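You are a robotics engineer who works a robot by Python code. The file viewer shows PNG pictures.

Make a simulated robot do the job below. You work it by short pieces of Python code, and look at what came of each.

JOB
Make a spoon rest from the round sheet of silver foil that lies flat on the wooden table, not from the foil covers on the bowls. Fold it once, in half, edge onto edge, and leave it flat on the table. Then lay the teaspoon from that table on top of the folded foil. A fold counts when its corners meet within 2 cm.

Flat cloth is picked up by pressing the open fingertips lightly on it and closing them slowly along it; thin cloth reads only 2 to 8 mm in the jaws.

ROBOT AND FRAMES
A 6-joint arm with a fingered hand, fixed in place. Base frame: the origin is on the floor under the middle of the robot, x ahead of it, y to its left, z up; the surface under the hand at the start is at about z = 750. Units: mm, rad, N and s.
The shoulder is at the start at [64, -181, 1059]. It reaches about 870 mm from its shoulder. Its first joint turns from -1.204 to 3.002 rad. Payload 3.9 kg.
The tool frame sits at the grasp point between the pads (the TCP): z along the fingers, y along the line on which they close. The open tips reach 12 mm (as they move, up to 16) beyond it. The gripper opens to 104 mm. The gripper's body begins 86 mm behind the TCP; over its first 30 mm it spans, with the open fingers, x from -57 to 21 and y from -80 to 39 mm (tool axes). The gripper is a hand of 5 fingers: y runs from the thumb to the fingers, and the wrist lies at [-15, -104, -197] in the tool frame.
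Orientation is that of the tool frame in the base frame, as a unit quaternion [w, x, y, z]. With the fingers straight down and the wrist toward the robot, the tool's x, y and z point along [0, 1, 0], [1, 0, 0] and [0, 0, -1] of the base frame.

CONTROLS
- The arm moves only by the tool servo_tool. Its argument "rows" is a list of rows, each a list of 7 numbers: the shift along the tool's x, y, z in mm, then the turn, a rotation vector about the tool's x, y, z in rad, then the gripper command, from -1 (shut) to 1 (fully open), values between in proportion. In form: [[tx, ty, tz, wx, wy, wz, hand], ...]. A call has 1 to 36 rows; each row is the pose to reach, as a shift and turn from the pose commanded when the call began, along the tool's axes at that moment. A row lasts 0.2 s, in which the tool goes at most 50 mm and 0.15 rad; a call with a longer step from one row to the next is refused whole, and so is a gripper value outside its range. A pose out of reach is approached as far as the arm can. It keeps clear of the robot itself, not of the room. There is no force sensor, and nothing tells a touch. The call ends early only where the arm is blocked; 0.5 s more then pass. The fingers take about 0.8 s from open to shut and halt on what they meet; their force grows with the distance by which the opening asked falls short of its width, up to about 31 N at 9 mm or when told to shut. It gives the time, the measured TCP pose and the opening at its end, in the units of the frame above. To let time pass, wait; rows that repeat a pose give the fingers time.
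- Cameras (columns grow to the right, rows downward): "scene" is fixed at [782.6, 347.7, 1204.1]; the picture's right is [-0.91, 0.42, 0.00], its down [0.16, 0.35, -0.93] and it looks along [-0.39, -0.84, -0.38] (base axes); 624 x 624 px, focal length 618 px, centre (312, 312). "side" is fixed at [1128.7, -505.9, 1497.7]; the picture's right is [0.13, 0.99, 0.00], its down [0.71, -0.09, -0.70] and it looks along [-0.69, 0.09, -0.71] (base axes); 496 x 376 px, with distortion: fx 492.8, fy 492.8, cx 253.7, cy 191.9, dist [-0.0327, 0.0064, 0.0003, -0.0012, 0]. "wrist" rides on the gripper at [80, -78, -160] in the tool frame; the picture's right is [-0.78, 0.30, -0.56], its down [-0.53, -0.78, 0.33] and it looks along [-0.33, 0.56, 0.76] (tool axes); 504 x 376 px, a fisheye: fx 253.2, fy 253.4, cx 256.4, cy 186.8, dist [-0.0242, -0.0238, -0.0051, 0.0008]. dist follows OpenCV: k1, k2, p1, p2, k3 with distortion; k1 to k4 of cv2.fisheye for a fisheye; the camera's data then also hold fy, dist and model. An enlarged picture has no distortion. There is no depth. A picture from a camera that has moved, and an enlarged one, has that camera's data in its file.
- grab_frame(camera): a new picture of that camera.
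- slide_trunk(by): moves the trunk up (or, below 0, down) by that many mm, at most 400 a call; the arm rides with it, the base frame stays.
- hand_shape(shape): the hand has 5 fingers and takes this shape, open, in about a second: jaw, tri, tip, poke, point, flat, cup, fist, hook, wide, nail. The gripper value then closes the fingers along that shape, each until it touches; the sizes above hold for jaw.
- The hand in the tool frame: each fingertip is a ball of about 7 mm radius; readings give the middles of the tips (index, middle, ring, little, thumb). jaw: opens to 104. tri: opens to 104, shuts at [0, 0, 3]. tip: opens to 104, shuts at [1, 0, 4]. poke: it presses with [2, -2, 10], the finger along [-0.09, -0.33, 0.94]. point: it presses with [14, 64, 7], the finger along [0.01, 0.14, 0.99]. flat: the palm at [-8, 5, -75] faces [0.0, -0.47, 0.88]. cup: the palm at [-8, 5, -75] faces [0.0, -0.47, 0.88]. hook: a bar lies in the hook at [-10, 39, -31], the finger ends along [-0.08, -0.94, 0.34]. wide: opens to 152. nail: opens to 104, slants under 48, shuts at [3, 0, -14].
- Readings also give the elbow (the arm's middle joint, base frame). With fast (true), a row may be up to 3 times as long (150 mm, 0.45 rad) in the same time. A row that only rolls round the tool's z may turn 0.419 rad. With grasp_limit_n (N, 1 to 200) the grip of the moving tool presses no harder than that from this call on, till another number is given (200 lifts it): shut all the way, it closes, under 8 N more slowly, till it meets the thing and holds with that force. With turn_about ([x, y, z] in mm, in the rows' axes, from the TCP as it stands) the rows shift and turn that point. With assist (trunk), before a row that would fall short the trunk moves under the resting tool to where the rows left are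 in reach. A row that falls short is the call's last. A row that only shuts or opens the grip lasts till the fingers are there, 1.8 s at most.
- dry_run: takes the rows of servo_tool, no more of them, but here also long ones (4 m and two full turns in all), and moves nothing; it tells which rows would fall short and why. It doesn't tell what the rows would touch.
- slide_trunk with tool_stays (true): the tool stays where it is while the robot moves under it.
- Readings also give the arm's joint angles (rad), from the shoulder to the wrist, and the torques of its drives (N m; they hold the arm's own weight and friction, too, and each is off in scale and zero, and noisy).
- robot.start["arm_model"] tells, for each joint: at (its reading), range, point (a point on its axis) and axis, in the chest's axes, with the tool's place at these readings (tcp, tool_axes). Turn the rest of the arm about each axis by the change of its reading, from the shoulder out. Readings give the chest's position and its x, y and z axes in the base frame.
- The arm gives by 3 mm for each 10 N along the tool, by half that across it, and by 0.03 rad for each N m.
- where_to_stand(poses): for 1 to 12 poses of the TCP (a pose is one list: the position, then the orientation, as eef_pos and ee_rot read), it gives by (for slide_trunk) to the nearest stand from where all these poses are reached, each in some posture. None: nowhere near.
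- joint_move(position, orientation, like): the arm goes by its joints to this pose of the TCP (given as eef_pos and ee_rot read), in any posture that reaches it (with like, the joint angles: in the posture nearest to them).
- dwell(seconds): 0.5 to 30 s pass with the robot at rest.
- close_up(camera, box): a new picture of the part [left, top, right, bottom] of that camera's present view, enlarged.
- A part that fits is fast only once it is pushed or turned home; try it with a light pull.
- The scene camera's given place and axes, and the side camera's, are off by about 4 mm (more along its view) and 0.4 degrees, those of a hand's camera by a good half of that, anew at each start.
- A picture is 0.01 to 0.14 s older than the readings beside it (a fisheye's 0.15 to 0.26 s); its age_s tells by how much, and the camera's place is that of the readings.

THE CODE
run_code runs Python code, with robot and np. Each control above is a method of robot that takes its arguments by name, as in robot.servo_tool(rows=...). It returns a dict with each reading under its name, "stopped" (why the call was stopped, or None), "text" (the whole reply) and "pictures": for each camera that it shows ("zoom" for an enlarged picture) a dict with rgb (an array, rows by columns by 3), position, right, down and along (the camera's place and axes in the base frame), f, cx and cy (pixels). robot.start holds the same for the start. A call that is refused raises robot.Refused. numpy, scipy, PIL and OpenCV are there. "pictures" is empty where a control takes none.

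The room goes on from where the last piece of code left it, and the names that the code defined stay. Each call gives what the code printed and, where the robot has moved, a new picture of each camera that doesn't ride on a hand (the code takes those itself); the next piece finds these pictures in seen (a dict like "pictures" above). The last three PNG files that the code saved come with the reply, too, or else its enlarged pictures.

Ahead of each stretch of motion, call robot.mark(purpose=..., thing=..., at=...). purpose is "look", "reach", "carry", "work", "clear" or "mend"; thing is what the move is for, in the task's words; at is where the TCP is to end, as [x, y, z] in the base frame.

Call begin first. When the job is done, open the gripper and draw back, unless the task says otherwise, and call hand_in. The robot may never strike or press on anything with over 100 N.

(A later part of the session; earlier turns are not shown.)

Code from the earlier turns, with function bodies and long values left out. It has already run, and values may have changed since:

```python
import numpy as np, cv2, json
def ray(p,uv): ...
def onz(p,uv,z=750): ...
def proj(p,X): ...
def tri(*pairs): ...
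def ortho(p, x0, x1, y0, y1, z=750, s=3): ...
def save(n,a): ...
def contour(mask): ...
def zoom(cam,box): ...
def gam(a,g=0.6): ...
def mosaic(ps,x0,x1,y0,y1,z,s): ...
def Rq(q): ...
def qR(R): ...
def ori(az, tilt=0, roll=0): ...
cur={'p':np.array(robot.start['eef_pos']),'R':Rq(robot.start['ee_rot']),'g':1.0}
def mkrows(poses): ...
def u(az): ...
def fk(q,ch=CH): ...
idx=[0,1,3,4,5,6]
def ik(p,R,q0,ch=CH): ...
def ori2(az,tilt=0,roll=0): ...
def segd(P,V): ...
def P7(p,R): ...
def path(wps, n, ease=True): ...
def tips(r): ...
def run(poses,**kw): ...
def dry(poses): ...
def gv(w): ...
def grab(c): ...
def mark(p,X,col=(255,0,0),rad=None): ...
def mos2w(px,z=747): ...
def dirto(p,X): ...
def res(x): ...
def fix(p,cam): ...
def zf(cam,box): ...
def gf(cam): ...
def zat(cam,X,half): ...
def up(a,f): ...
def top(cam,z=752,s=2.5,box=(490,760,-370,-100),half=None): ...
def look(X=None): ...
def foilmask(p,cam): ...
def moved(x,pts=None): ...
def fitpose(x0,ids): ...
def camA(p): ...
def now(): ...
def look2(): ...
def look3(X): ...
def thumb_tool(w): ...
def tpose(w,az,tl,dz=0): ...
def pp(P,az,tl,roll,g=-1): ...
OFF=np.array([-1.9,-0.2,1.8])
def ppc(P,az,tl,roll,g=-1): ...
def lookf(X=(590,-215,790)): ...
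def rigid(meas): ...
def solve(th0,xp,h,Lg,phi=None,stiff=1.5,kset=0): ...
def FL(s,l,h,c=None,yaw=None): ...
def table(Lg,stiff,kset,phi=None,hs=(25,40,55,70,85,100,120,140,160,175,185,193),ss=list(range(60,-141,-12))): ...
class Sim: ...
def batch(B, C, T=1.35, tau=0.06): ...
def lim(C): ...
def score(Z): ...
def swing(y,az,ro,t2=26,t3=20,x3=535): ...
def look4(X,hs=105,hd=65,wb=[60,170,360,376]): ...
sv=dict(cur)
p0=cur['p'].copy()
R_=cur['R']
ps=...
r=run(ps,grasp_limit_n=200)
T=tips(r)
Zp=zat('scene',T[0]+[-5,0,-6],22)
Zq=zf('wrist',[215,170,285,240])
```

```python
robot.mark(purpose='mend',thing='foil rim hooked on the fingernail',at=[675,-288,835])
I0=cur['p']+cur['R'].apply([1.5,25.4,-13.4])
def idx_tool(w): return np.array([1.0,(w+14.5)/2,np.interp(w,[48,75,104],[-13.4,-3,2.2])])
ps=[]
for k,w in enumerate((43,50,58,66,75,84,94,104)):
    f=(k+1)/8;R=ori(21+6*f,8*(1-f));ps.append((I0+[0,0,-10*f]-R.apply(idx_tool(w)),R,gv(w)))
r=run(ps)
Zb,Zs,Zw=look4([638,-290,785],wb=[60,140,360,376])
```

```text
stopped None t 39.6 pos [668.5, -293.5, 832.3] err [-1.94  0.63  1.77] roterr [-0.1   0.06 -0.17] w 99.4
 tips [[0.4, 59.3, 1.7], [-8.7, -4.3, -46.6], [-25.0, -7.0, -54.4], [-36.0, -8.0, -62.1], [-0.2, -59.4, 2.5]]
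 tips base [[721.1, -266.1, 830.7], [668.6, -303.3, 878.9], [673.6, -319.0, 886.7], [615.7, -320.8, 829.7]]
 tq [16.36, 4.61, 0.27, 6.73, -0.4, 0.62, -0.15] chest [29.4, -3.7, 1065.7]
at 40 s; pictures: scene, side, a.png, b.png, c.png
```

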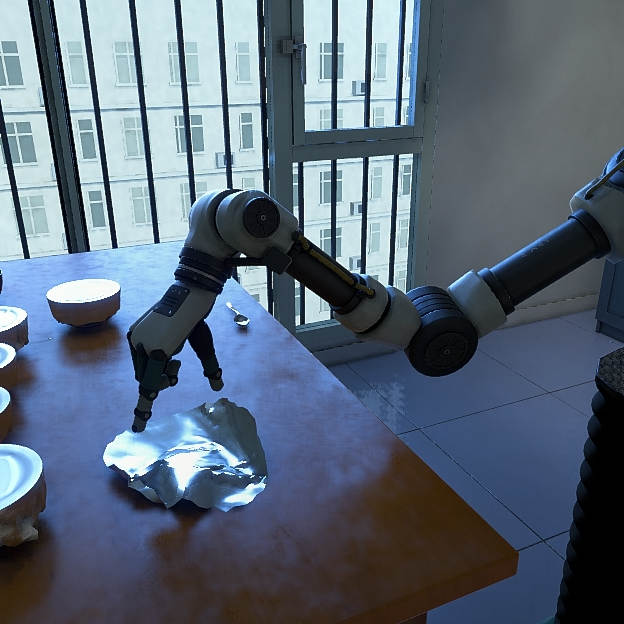

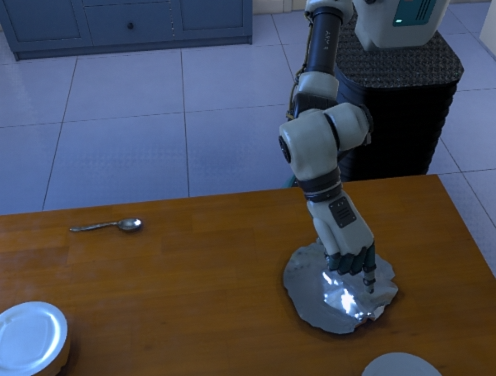

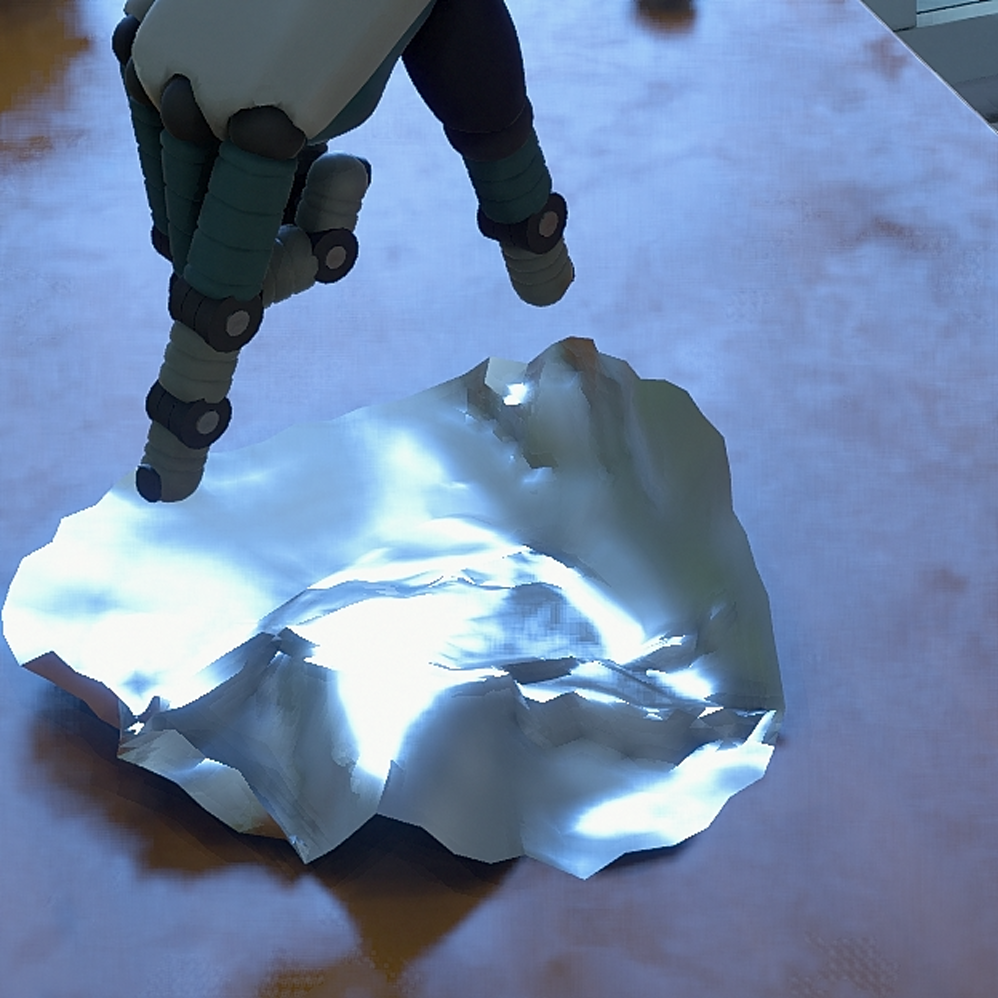

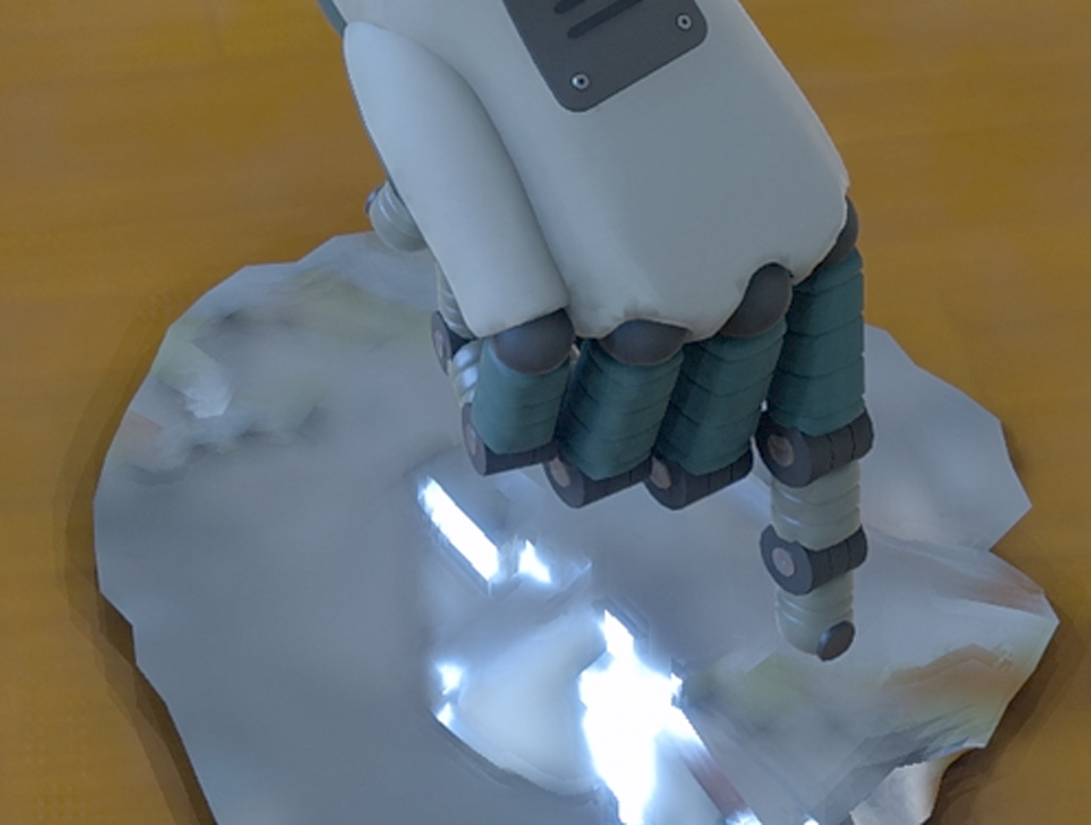

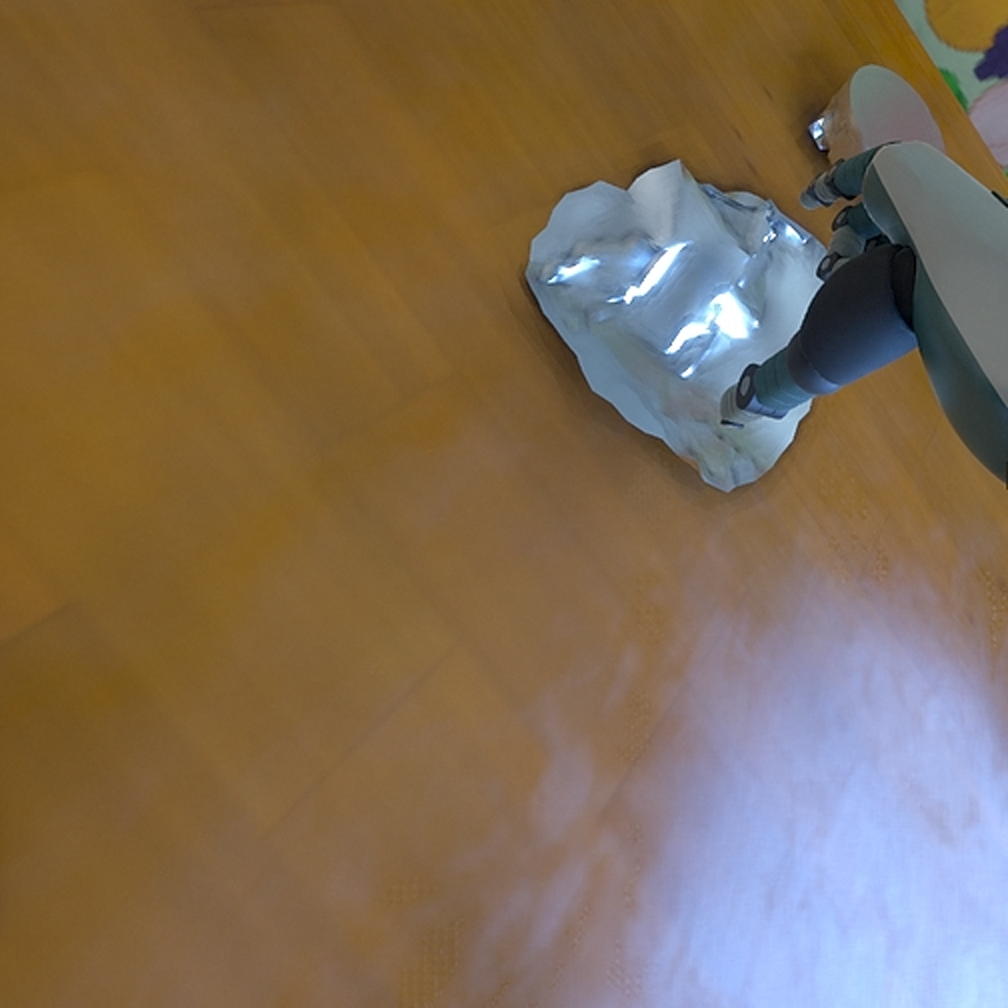

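```python
Zb=zat('scene',[668,-285,775],100);Zs=zat('side',[668,-285,775],70);Zw=zf('wrist',[140,120,320,300])
save('a.png',up(gam(Zb['rgb'],0.9),1.6));save('b.png',up(gam(Zs['rgb']),2.2));save('c.png',up(gam(Zw['rgb'],0.8),2))
```

```text
at 40 s; pictures: a.png, b.png, c.png
```

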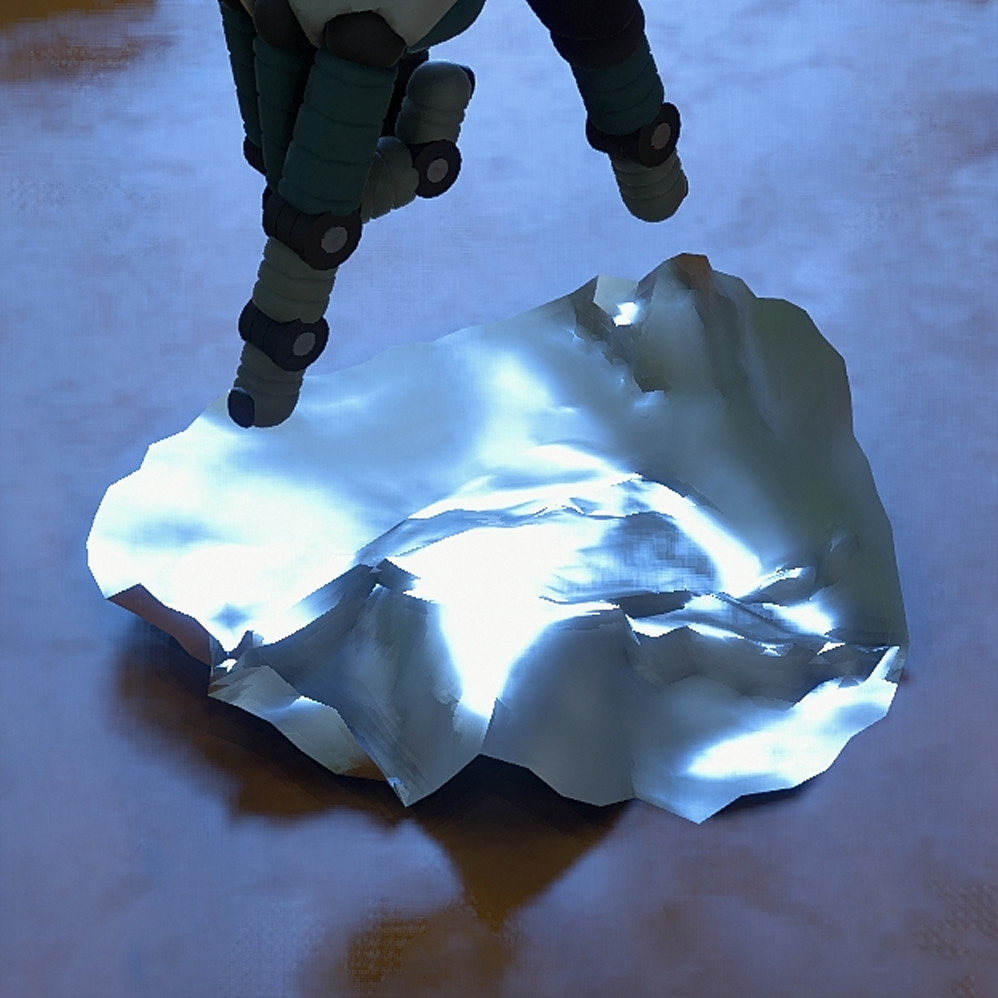

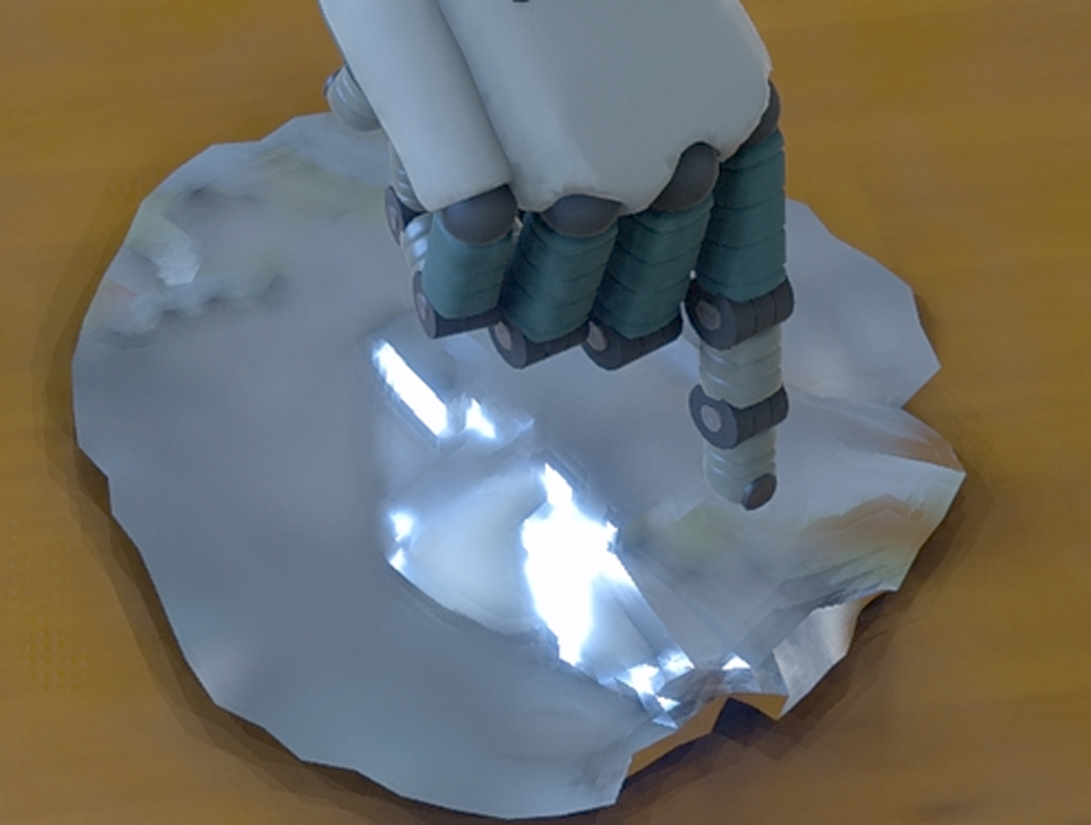

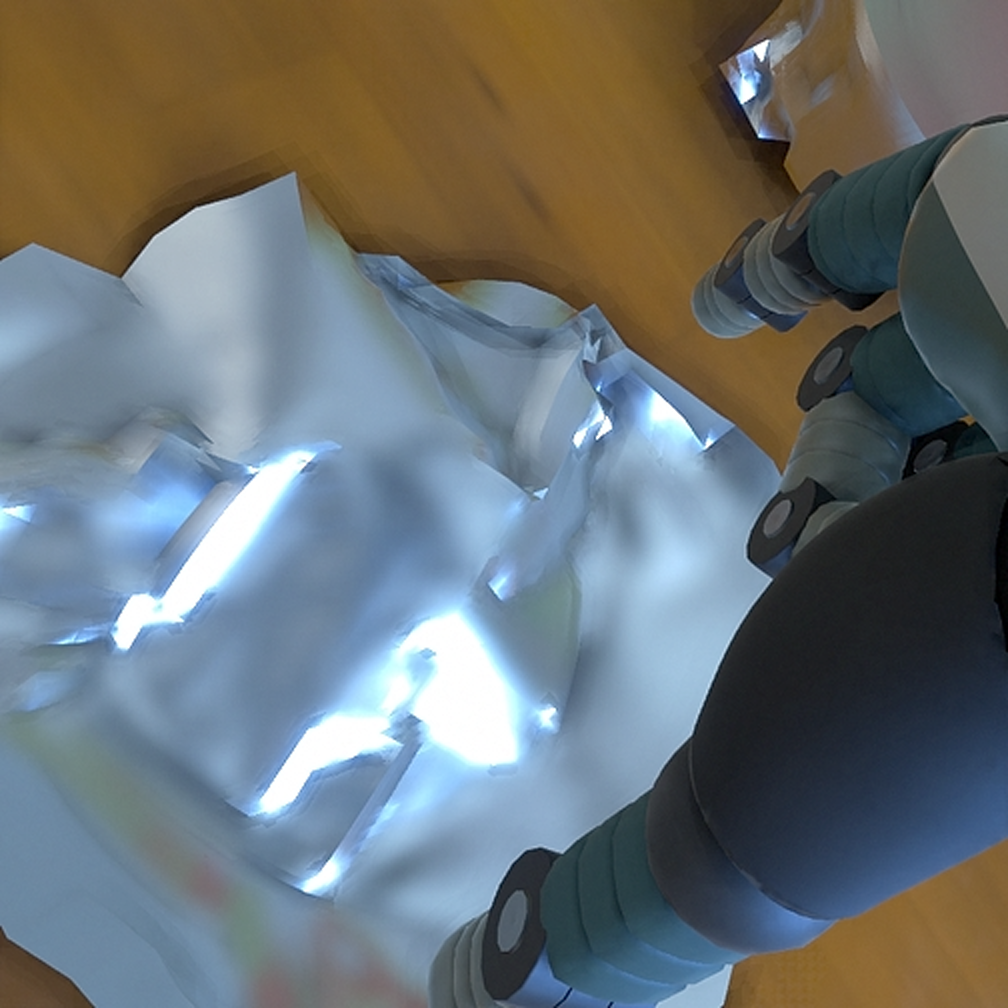

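```python
pts={'15':((481,753),(965,472)),'19':((635,797),(901,407)),'20':((700,823),(941,366)),'22':((790,787),(910,289)),'12':((406,807),(897,590)),'6':((208,694),(779,718)),'1':((106,598),(614,804)),'2':((138,584),(631,756)),'39':((757,297),(261,141)),'42':((680,254),(176,172)),'46':((598,275),(105,262)),'59':((150,446),(300,759)),'dome_far':((378,562),(575,665)),'dome_n':((640,475),(380,345))}
for k,(a,b) in pts.items():
    X,e=tri((Zb,np.array(a)/1.6),(Zs,np.array(b)/2.2));print(k,X.round(0),np.round(e,1),'wrist px',(proj(Zw,X)[0]*2).round(0))
print(onz(Zs,np.array([(78,441),(107,476),(111,512),(216,704),(500,818)])/2.2,756).round(0))
print(onz(Zb,np.array([(853,432),(845,360),(813,318)])/1.6,790).round(0))
```

```text
15 [ 694. -196.  774.] [0.1 0.1] wrist px [289. 173.]
19 [ 662. -195.  752.] [0. 0.] wrist px [117. 278.]
20 [ 651. -182.  751.] [0.2 0.2] wrist px [ 26. 244.]
22 [ 630. -183.  753.] [0.2 0.2] wrist px [-82. 288.]
12 [ 709. -212.  753.] [0.2 0.2] wrist px [353. 255.]
6 [ 743. -253.  766.] [0. 0.] wrist px [586. 318.]
1 [ 760. -294.  770.] [0.2 0.2] wrist px [734. 426.]
2 [ 752. -289.  775.] [0. 0.] wrist px [717. 417.]
39 [ 588. -334.  784.] [1.5 1.5] wrist px [ 253. 1207.]
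42 [ 600. -357.  789.] [0.2 0.2] wrist px [ 425. 1262.]
46 [ 617. -376.  778.] [1.6 1.6] wrist px [ 540. 1243.]
59 [ 741. -357.  769.] [0.2 0.2] wrist px [833. 686.]
dome_far [ 707. -290.  757.] [11.4 11.4] wrist px [554. 543.]
dome_n [ 628. -312.  754.] [1.5 1.5] wrist px [318. 879.]
[[ 648. -387.  756.]
 [ 658. -382.  756.]
 [ 668. -383.  756.]
 [ 718. -369.  756.]
 [ 753. -315.  756.]]
[[ 587. -256.  790.]
 [ 578. -287.  790.]
 [ 579. -310.  790.]]
at 40 s; pictures: none, as the robot has not moved
```

```python
r=robot.hand_shape(shape='jaw');cur['g']=1.0;print(r['fingertips'],r['eef_pos'])
def th_tool(w): return np.array([0,-(w+14.4)/2,2.6])
def tp(Pt,az,tl,ro,w):
    # pose that puts the thumb tip's middle at Pt (measured terms)
    R=ori(az,tl,ro);return (np.array(Pt,float)-OFF-R.apply(th_tool(w)),R,float(np.clip(gv(w),-1,1)))
A=np.array([650,-338,759.5])
ps=path([tp(A+[-8,-5,50],60,2,2,45),tp(A+[0,0,20],80,3,3,12),tp(A+[0,0,-2.0],80,3,3,10)],15)
st=[tp(A+[0,0,-2],80,np.degrees(1.2/(w+14.4)),3,w) for w in (20,50,104)]
if dry(ps+st):
    robot.mark(purpose='mend',thing='smooth the dents out of the foil',at=[660,-280,760])
    r=run(ps)
Zb,Zs,Zw=look4([668,-290,775],100,70,[100,120,360,376])
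```

```text
[[6.4, 58.4, 2.3], [-11.9, 56.4, 3.9], [-27.1, 51.4, 1.4], [-43.6, 47.7, -14.0], [-0.2, -59.4, 2.5]] [667.9, -294.3, 831.8]
would fall short: row 12, 13, 14, 15, 16, 17 (row 12: the arm is stretched; short by 6.0 mm and 0.035 rad; another posture of the arm reaches the last pose; with assist the robot looks for a place from which the rows are in reach)
at 41 s; pictures: scene, side, a.png, b.png, c.png
```

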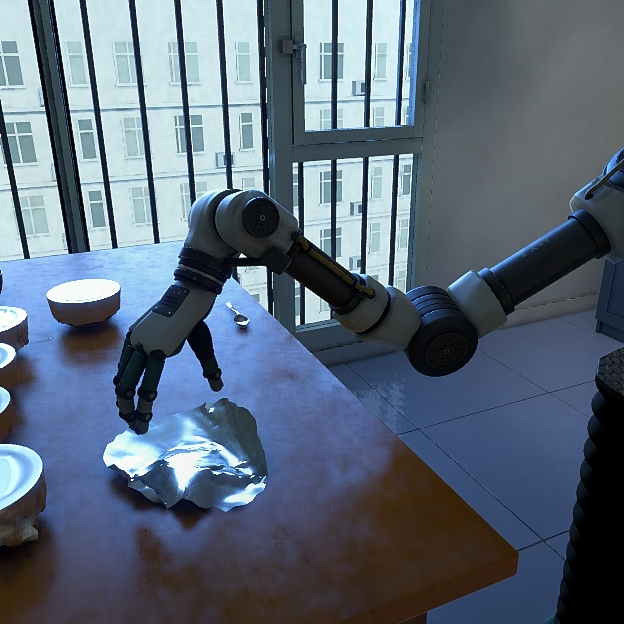

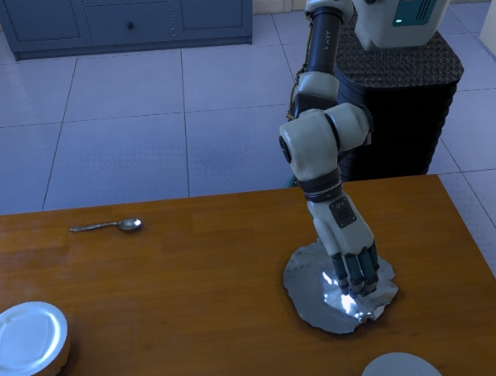

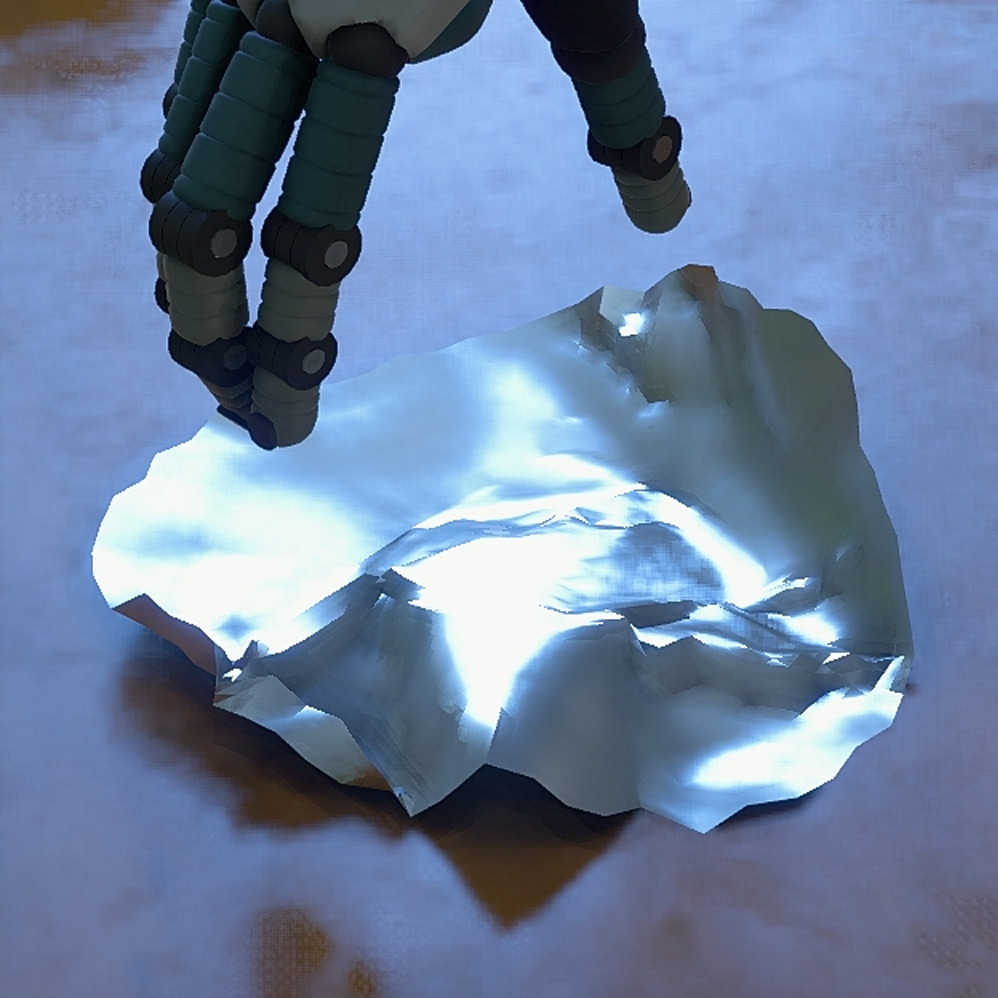

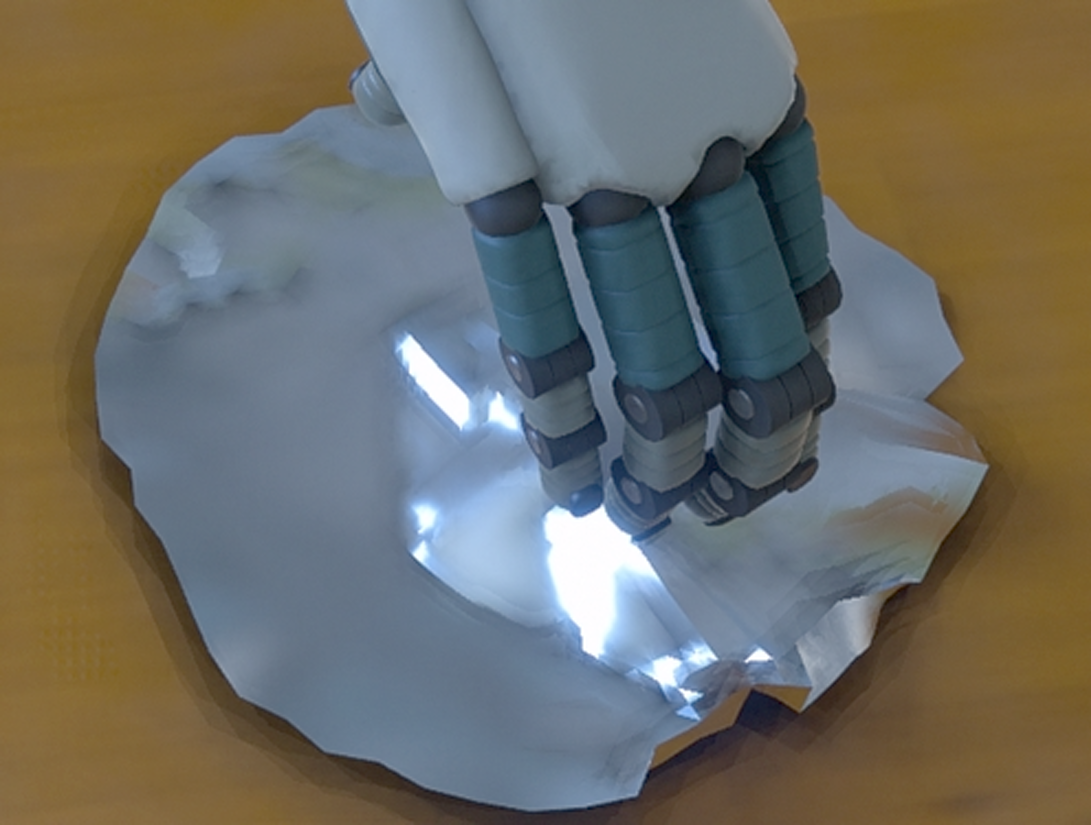

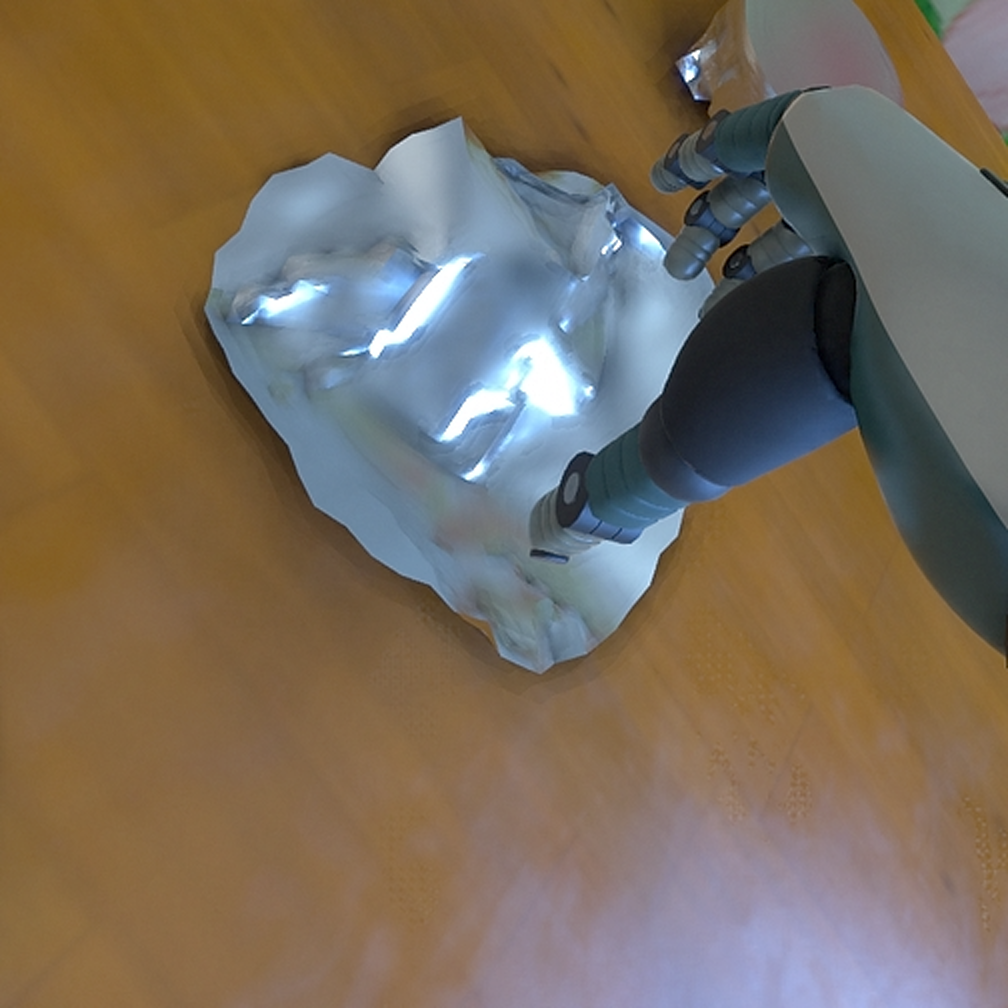

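```python
A=np.array([640,-332,759.5])
for az,ro in ((74,0),(70,0),(68,2),(64,2)):
    ps=path([tp(A+[0,-3,50],az-14,2,ro,45),tp(A+[0,0,20],az,3,ro,12),tp(A+[0,0,-2.0],az,3,ro,10)],14)
    st=[tp(A+[0,0,-2],az,np.degrees(1.2/(w+14.4)),ro,w) for w in (20,50,104)]
    print(az,ro,ik(ps[-1][0],ps[-1][1],np.array(r['joint angles']))[0][idx],end=' ');dry(ps+st)
```

```text
74 0 [ 1.23  0.38  0.83  0.92 -1.8  -1.36] every row is in reach
70 0 [ 1.18  0.39  0.92  0.94 -1.77 -1.27] every row is in reach
68 2 [ 1.21  0.38  0.87  0.93 -1.77 -1.24] every row is in reach
64 2 [ 1.16  0.39  0.95  0.94 -1.74 -1.15] every row is in reach
at 41 s; pictures: scene, side
```

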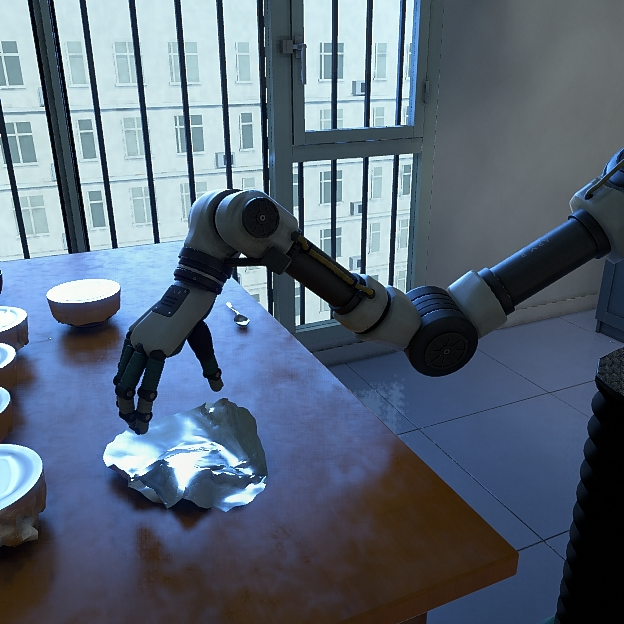

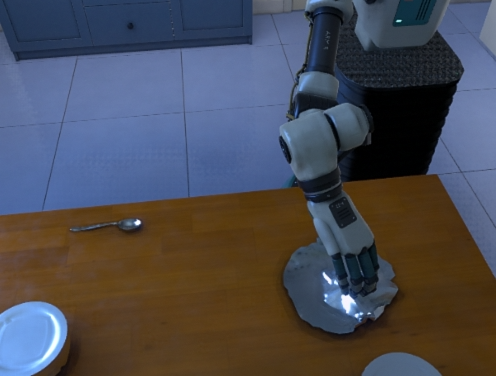

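```python
az,ro=72,1
ps=path([tp(A+[0,-3,50],az-14,2,ro,45),tp(A+[0,0,20],az,3,ro,12),tp(A+[0,0,-2.0],az,3,ro,10)],16)
if dry(ps):
    robot.mark(purpose='mend',thing='smooth the dents out of the foil',at=[658,-276,760])
    r=run(ps)
Zb,Zs,Zw=look4([668,-290,775],100,70,[100,120,360,376])
```

```text
every row is in reach
stopped None t 44.4 pos [646.2, -320.3, 761.5] err [0.53 0.06 2.57] roterr [-0.19  0.09 -0.01] w 10.6
 tips [[6.0, 12.2, 3.8], [-11.1, 11.7, 4.1], [-27.5, 12.5, 0.5], [-43.4, 14.8, -11.9], [0.7, -9.2, 2.7]]
 tips base [[644.3, -306.6, 758.5], [660.4, -312.4, 757.8], [676.2, -316.9, 761.2], [642.7, -328.7, 758.3]]
 tq [14.77, 5.1, 0.34, 6.04, -0.5, 0.03, -0.23] chest [27.4, -2.1, 1067.2]
at 44 s; pictures: scene, side, a.png, b.png, c.png
```

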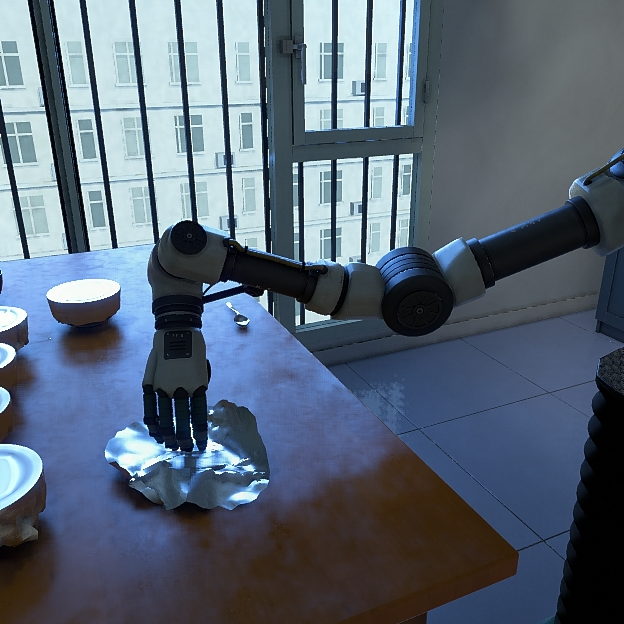

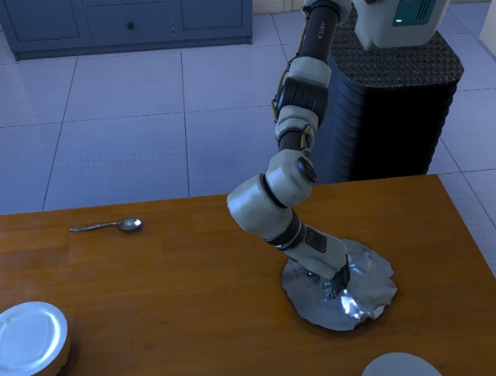

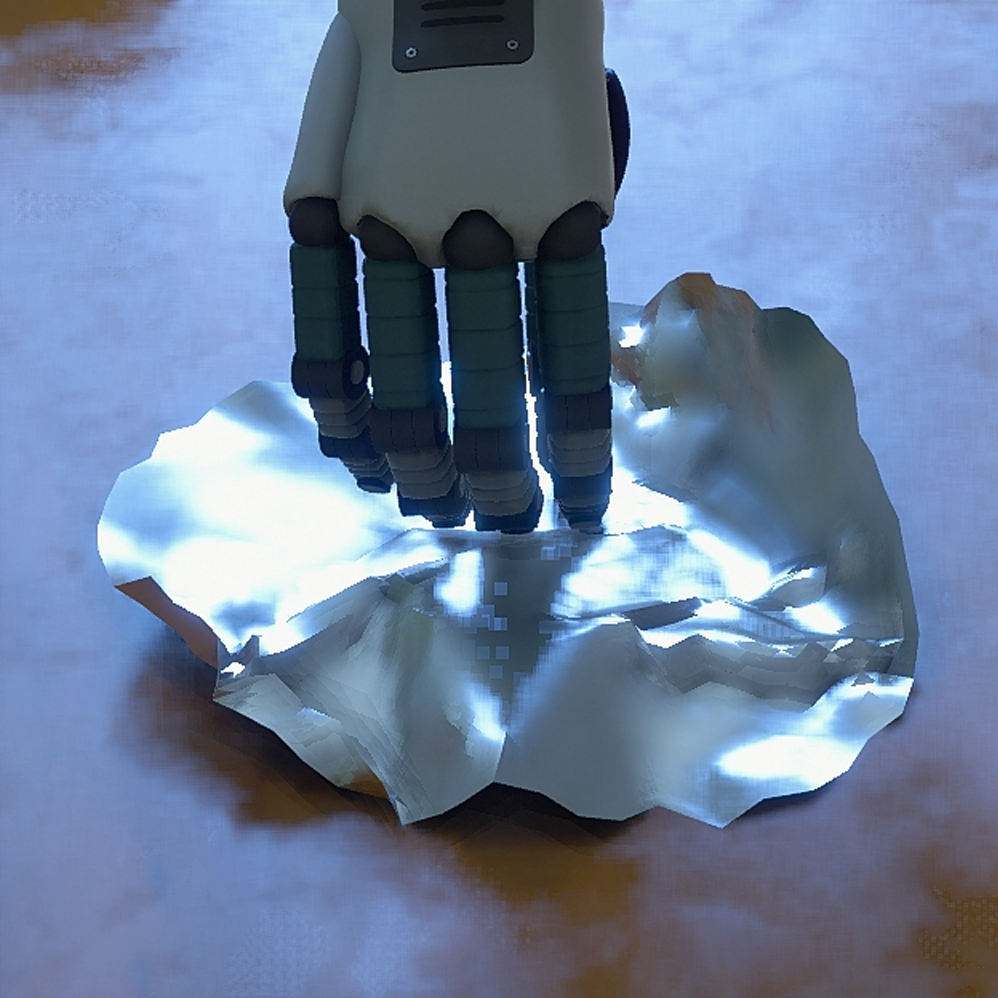

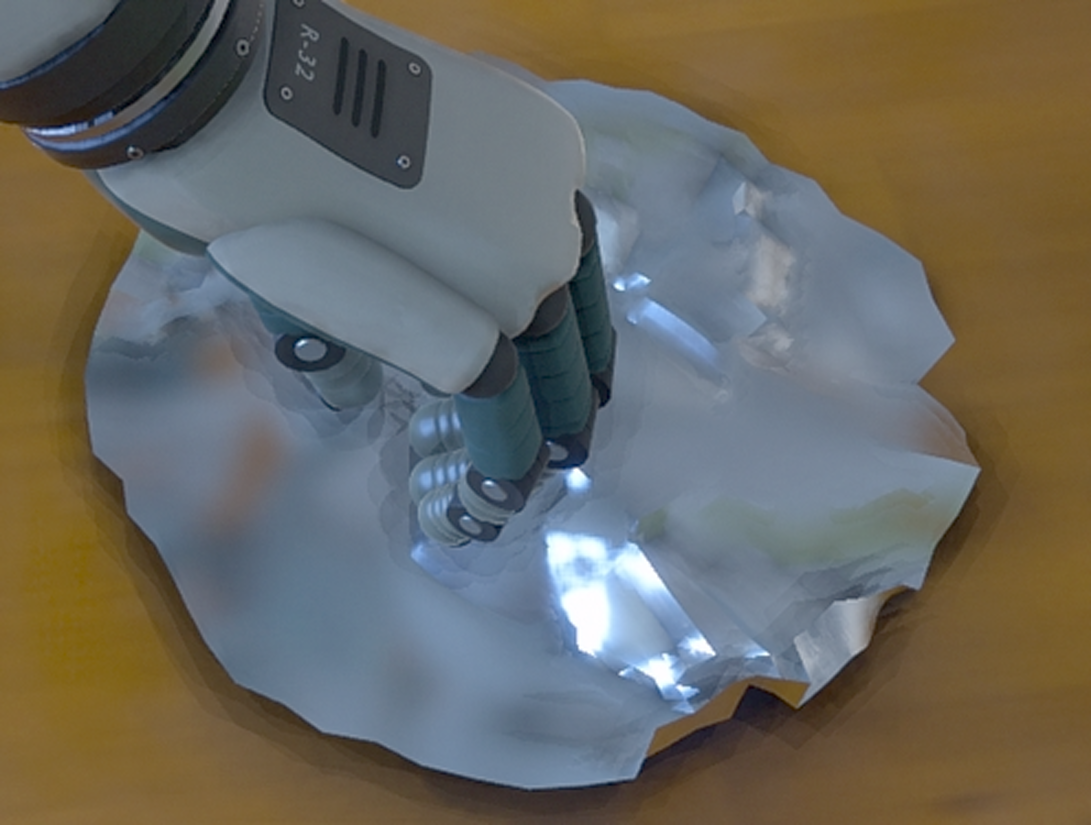

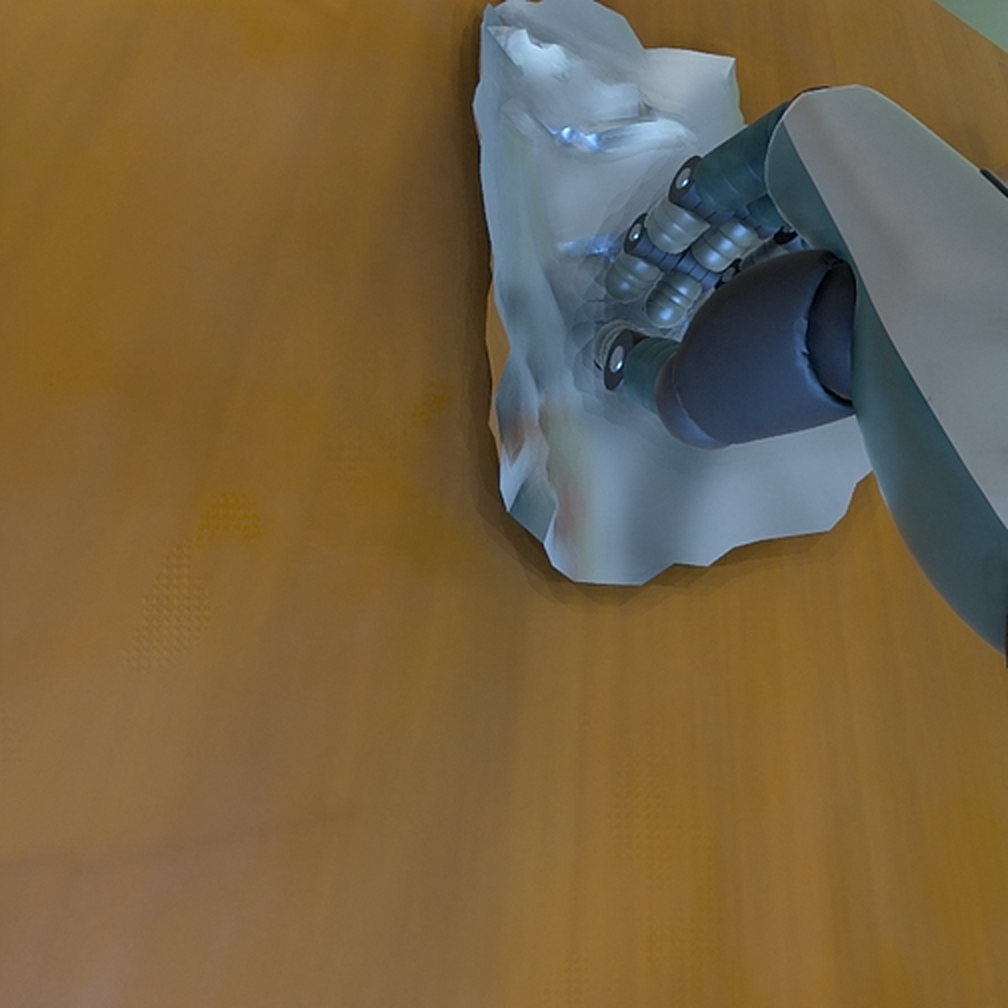

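```python
ps=[tp(A+[0,0,-3.2],az,np.degrees(2.2/(w+14.4)),ro,w) for w in (10,14,19,25,32,39,46,53,60,67,74,81,88,94,100,104)]
r=run(ps)
Zb,Zs,Zw=look4([668,-290,775],100,70,[100,120,360,376])
```

```text
stopped None t 48.5 pos [659.6, -274.9, 760.8] err [-0.62  0.67  2.6 ] roterr [-0.05 -0.01 -0.16] w 96.5
 tips [[5.4, 58.7, 2.0], [-11.6, 58.9, 4.1], [-27.9, 59.3, -0.2], [-43.2, 57.7, -18.4], [1.2, -60.5, 0.8]]
 tips base [[672.4, -217.3, 760.0], [688.6, -222.3, 757.7], [704.3, -227.0, 761.7], [639.9, -332.1, 758.8]]
 tq [16.26, 4.05, 0.2, 6.22, -0.01, -0.05, -0.17] chest [27.9, -2.2, 1067.1]
at 49 s; pictures: scene, side, a.png, b.png, c.png
```

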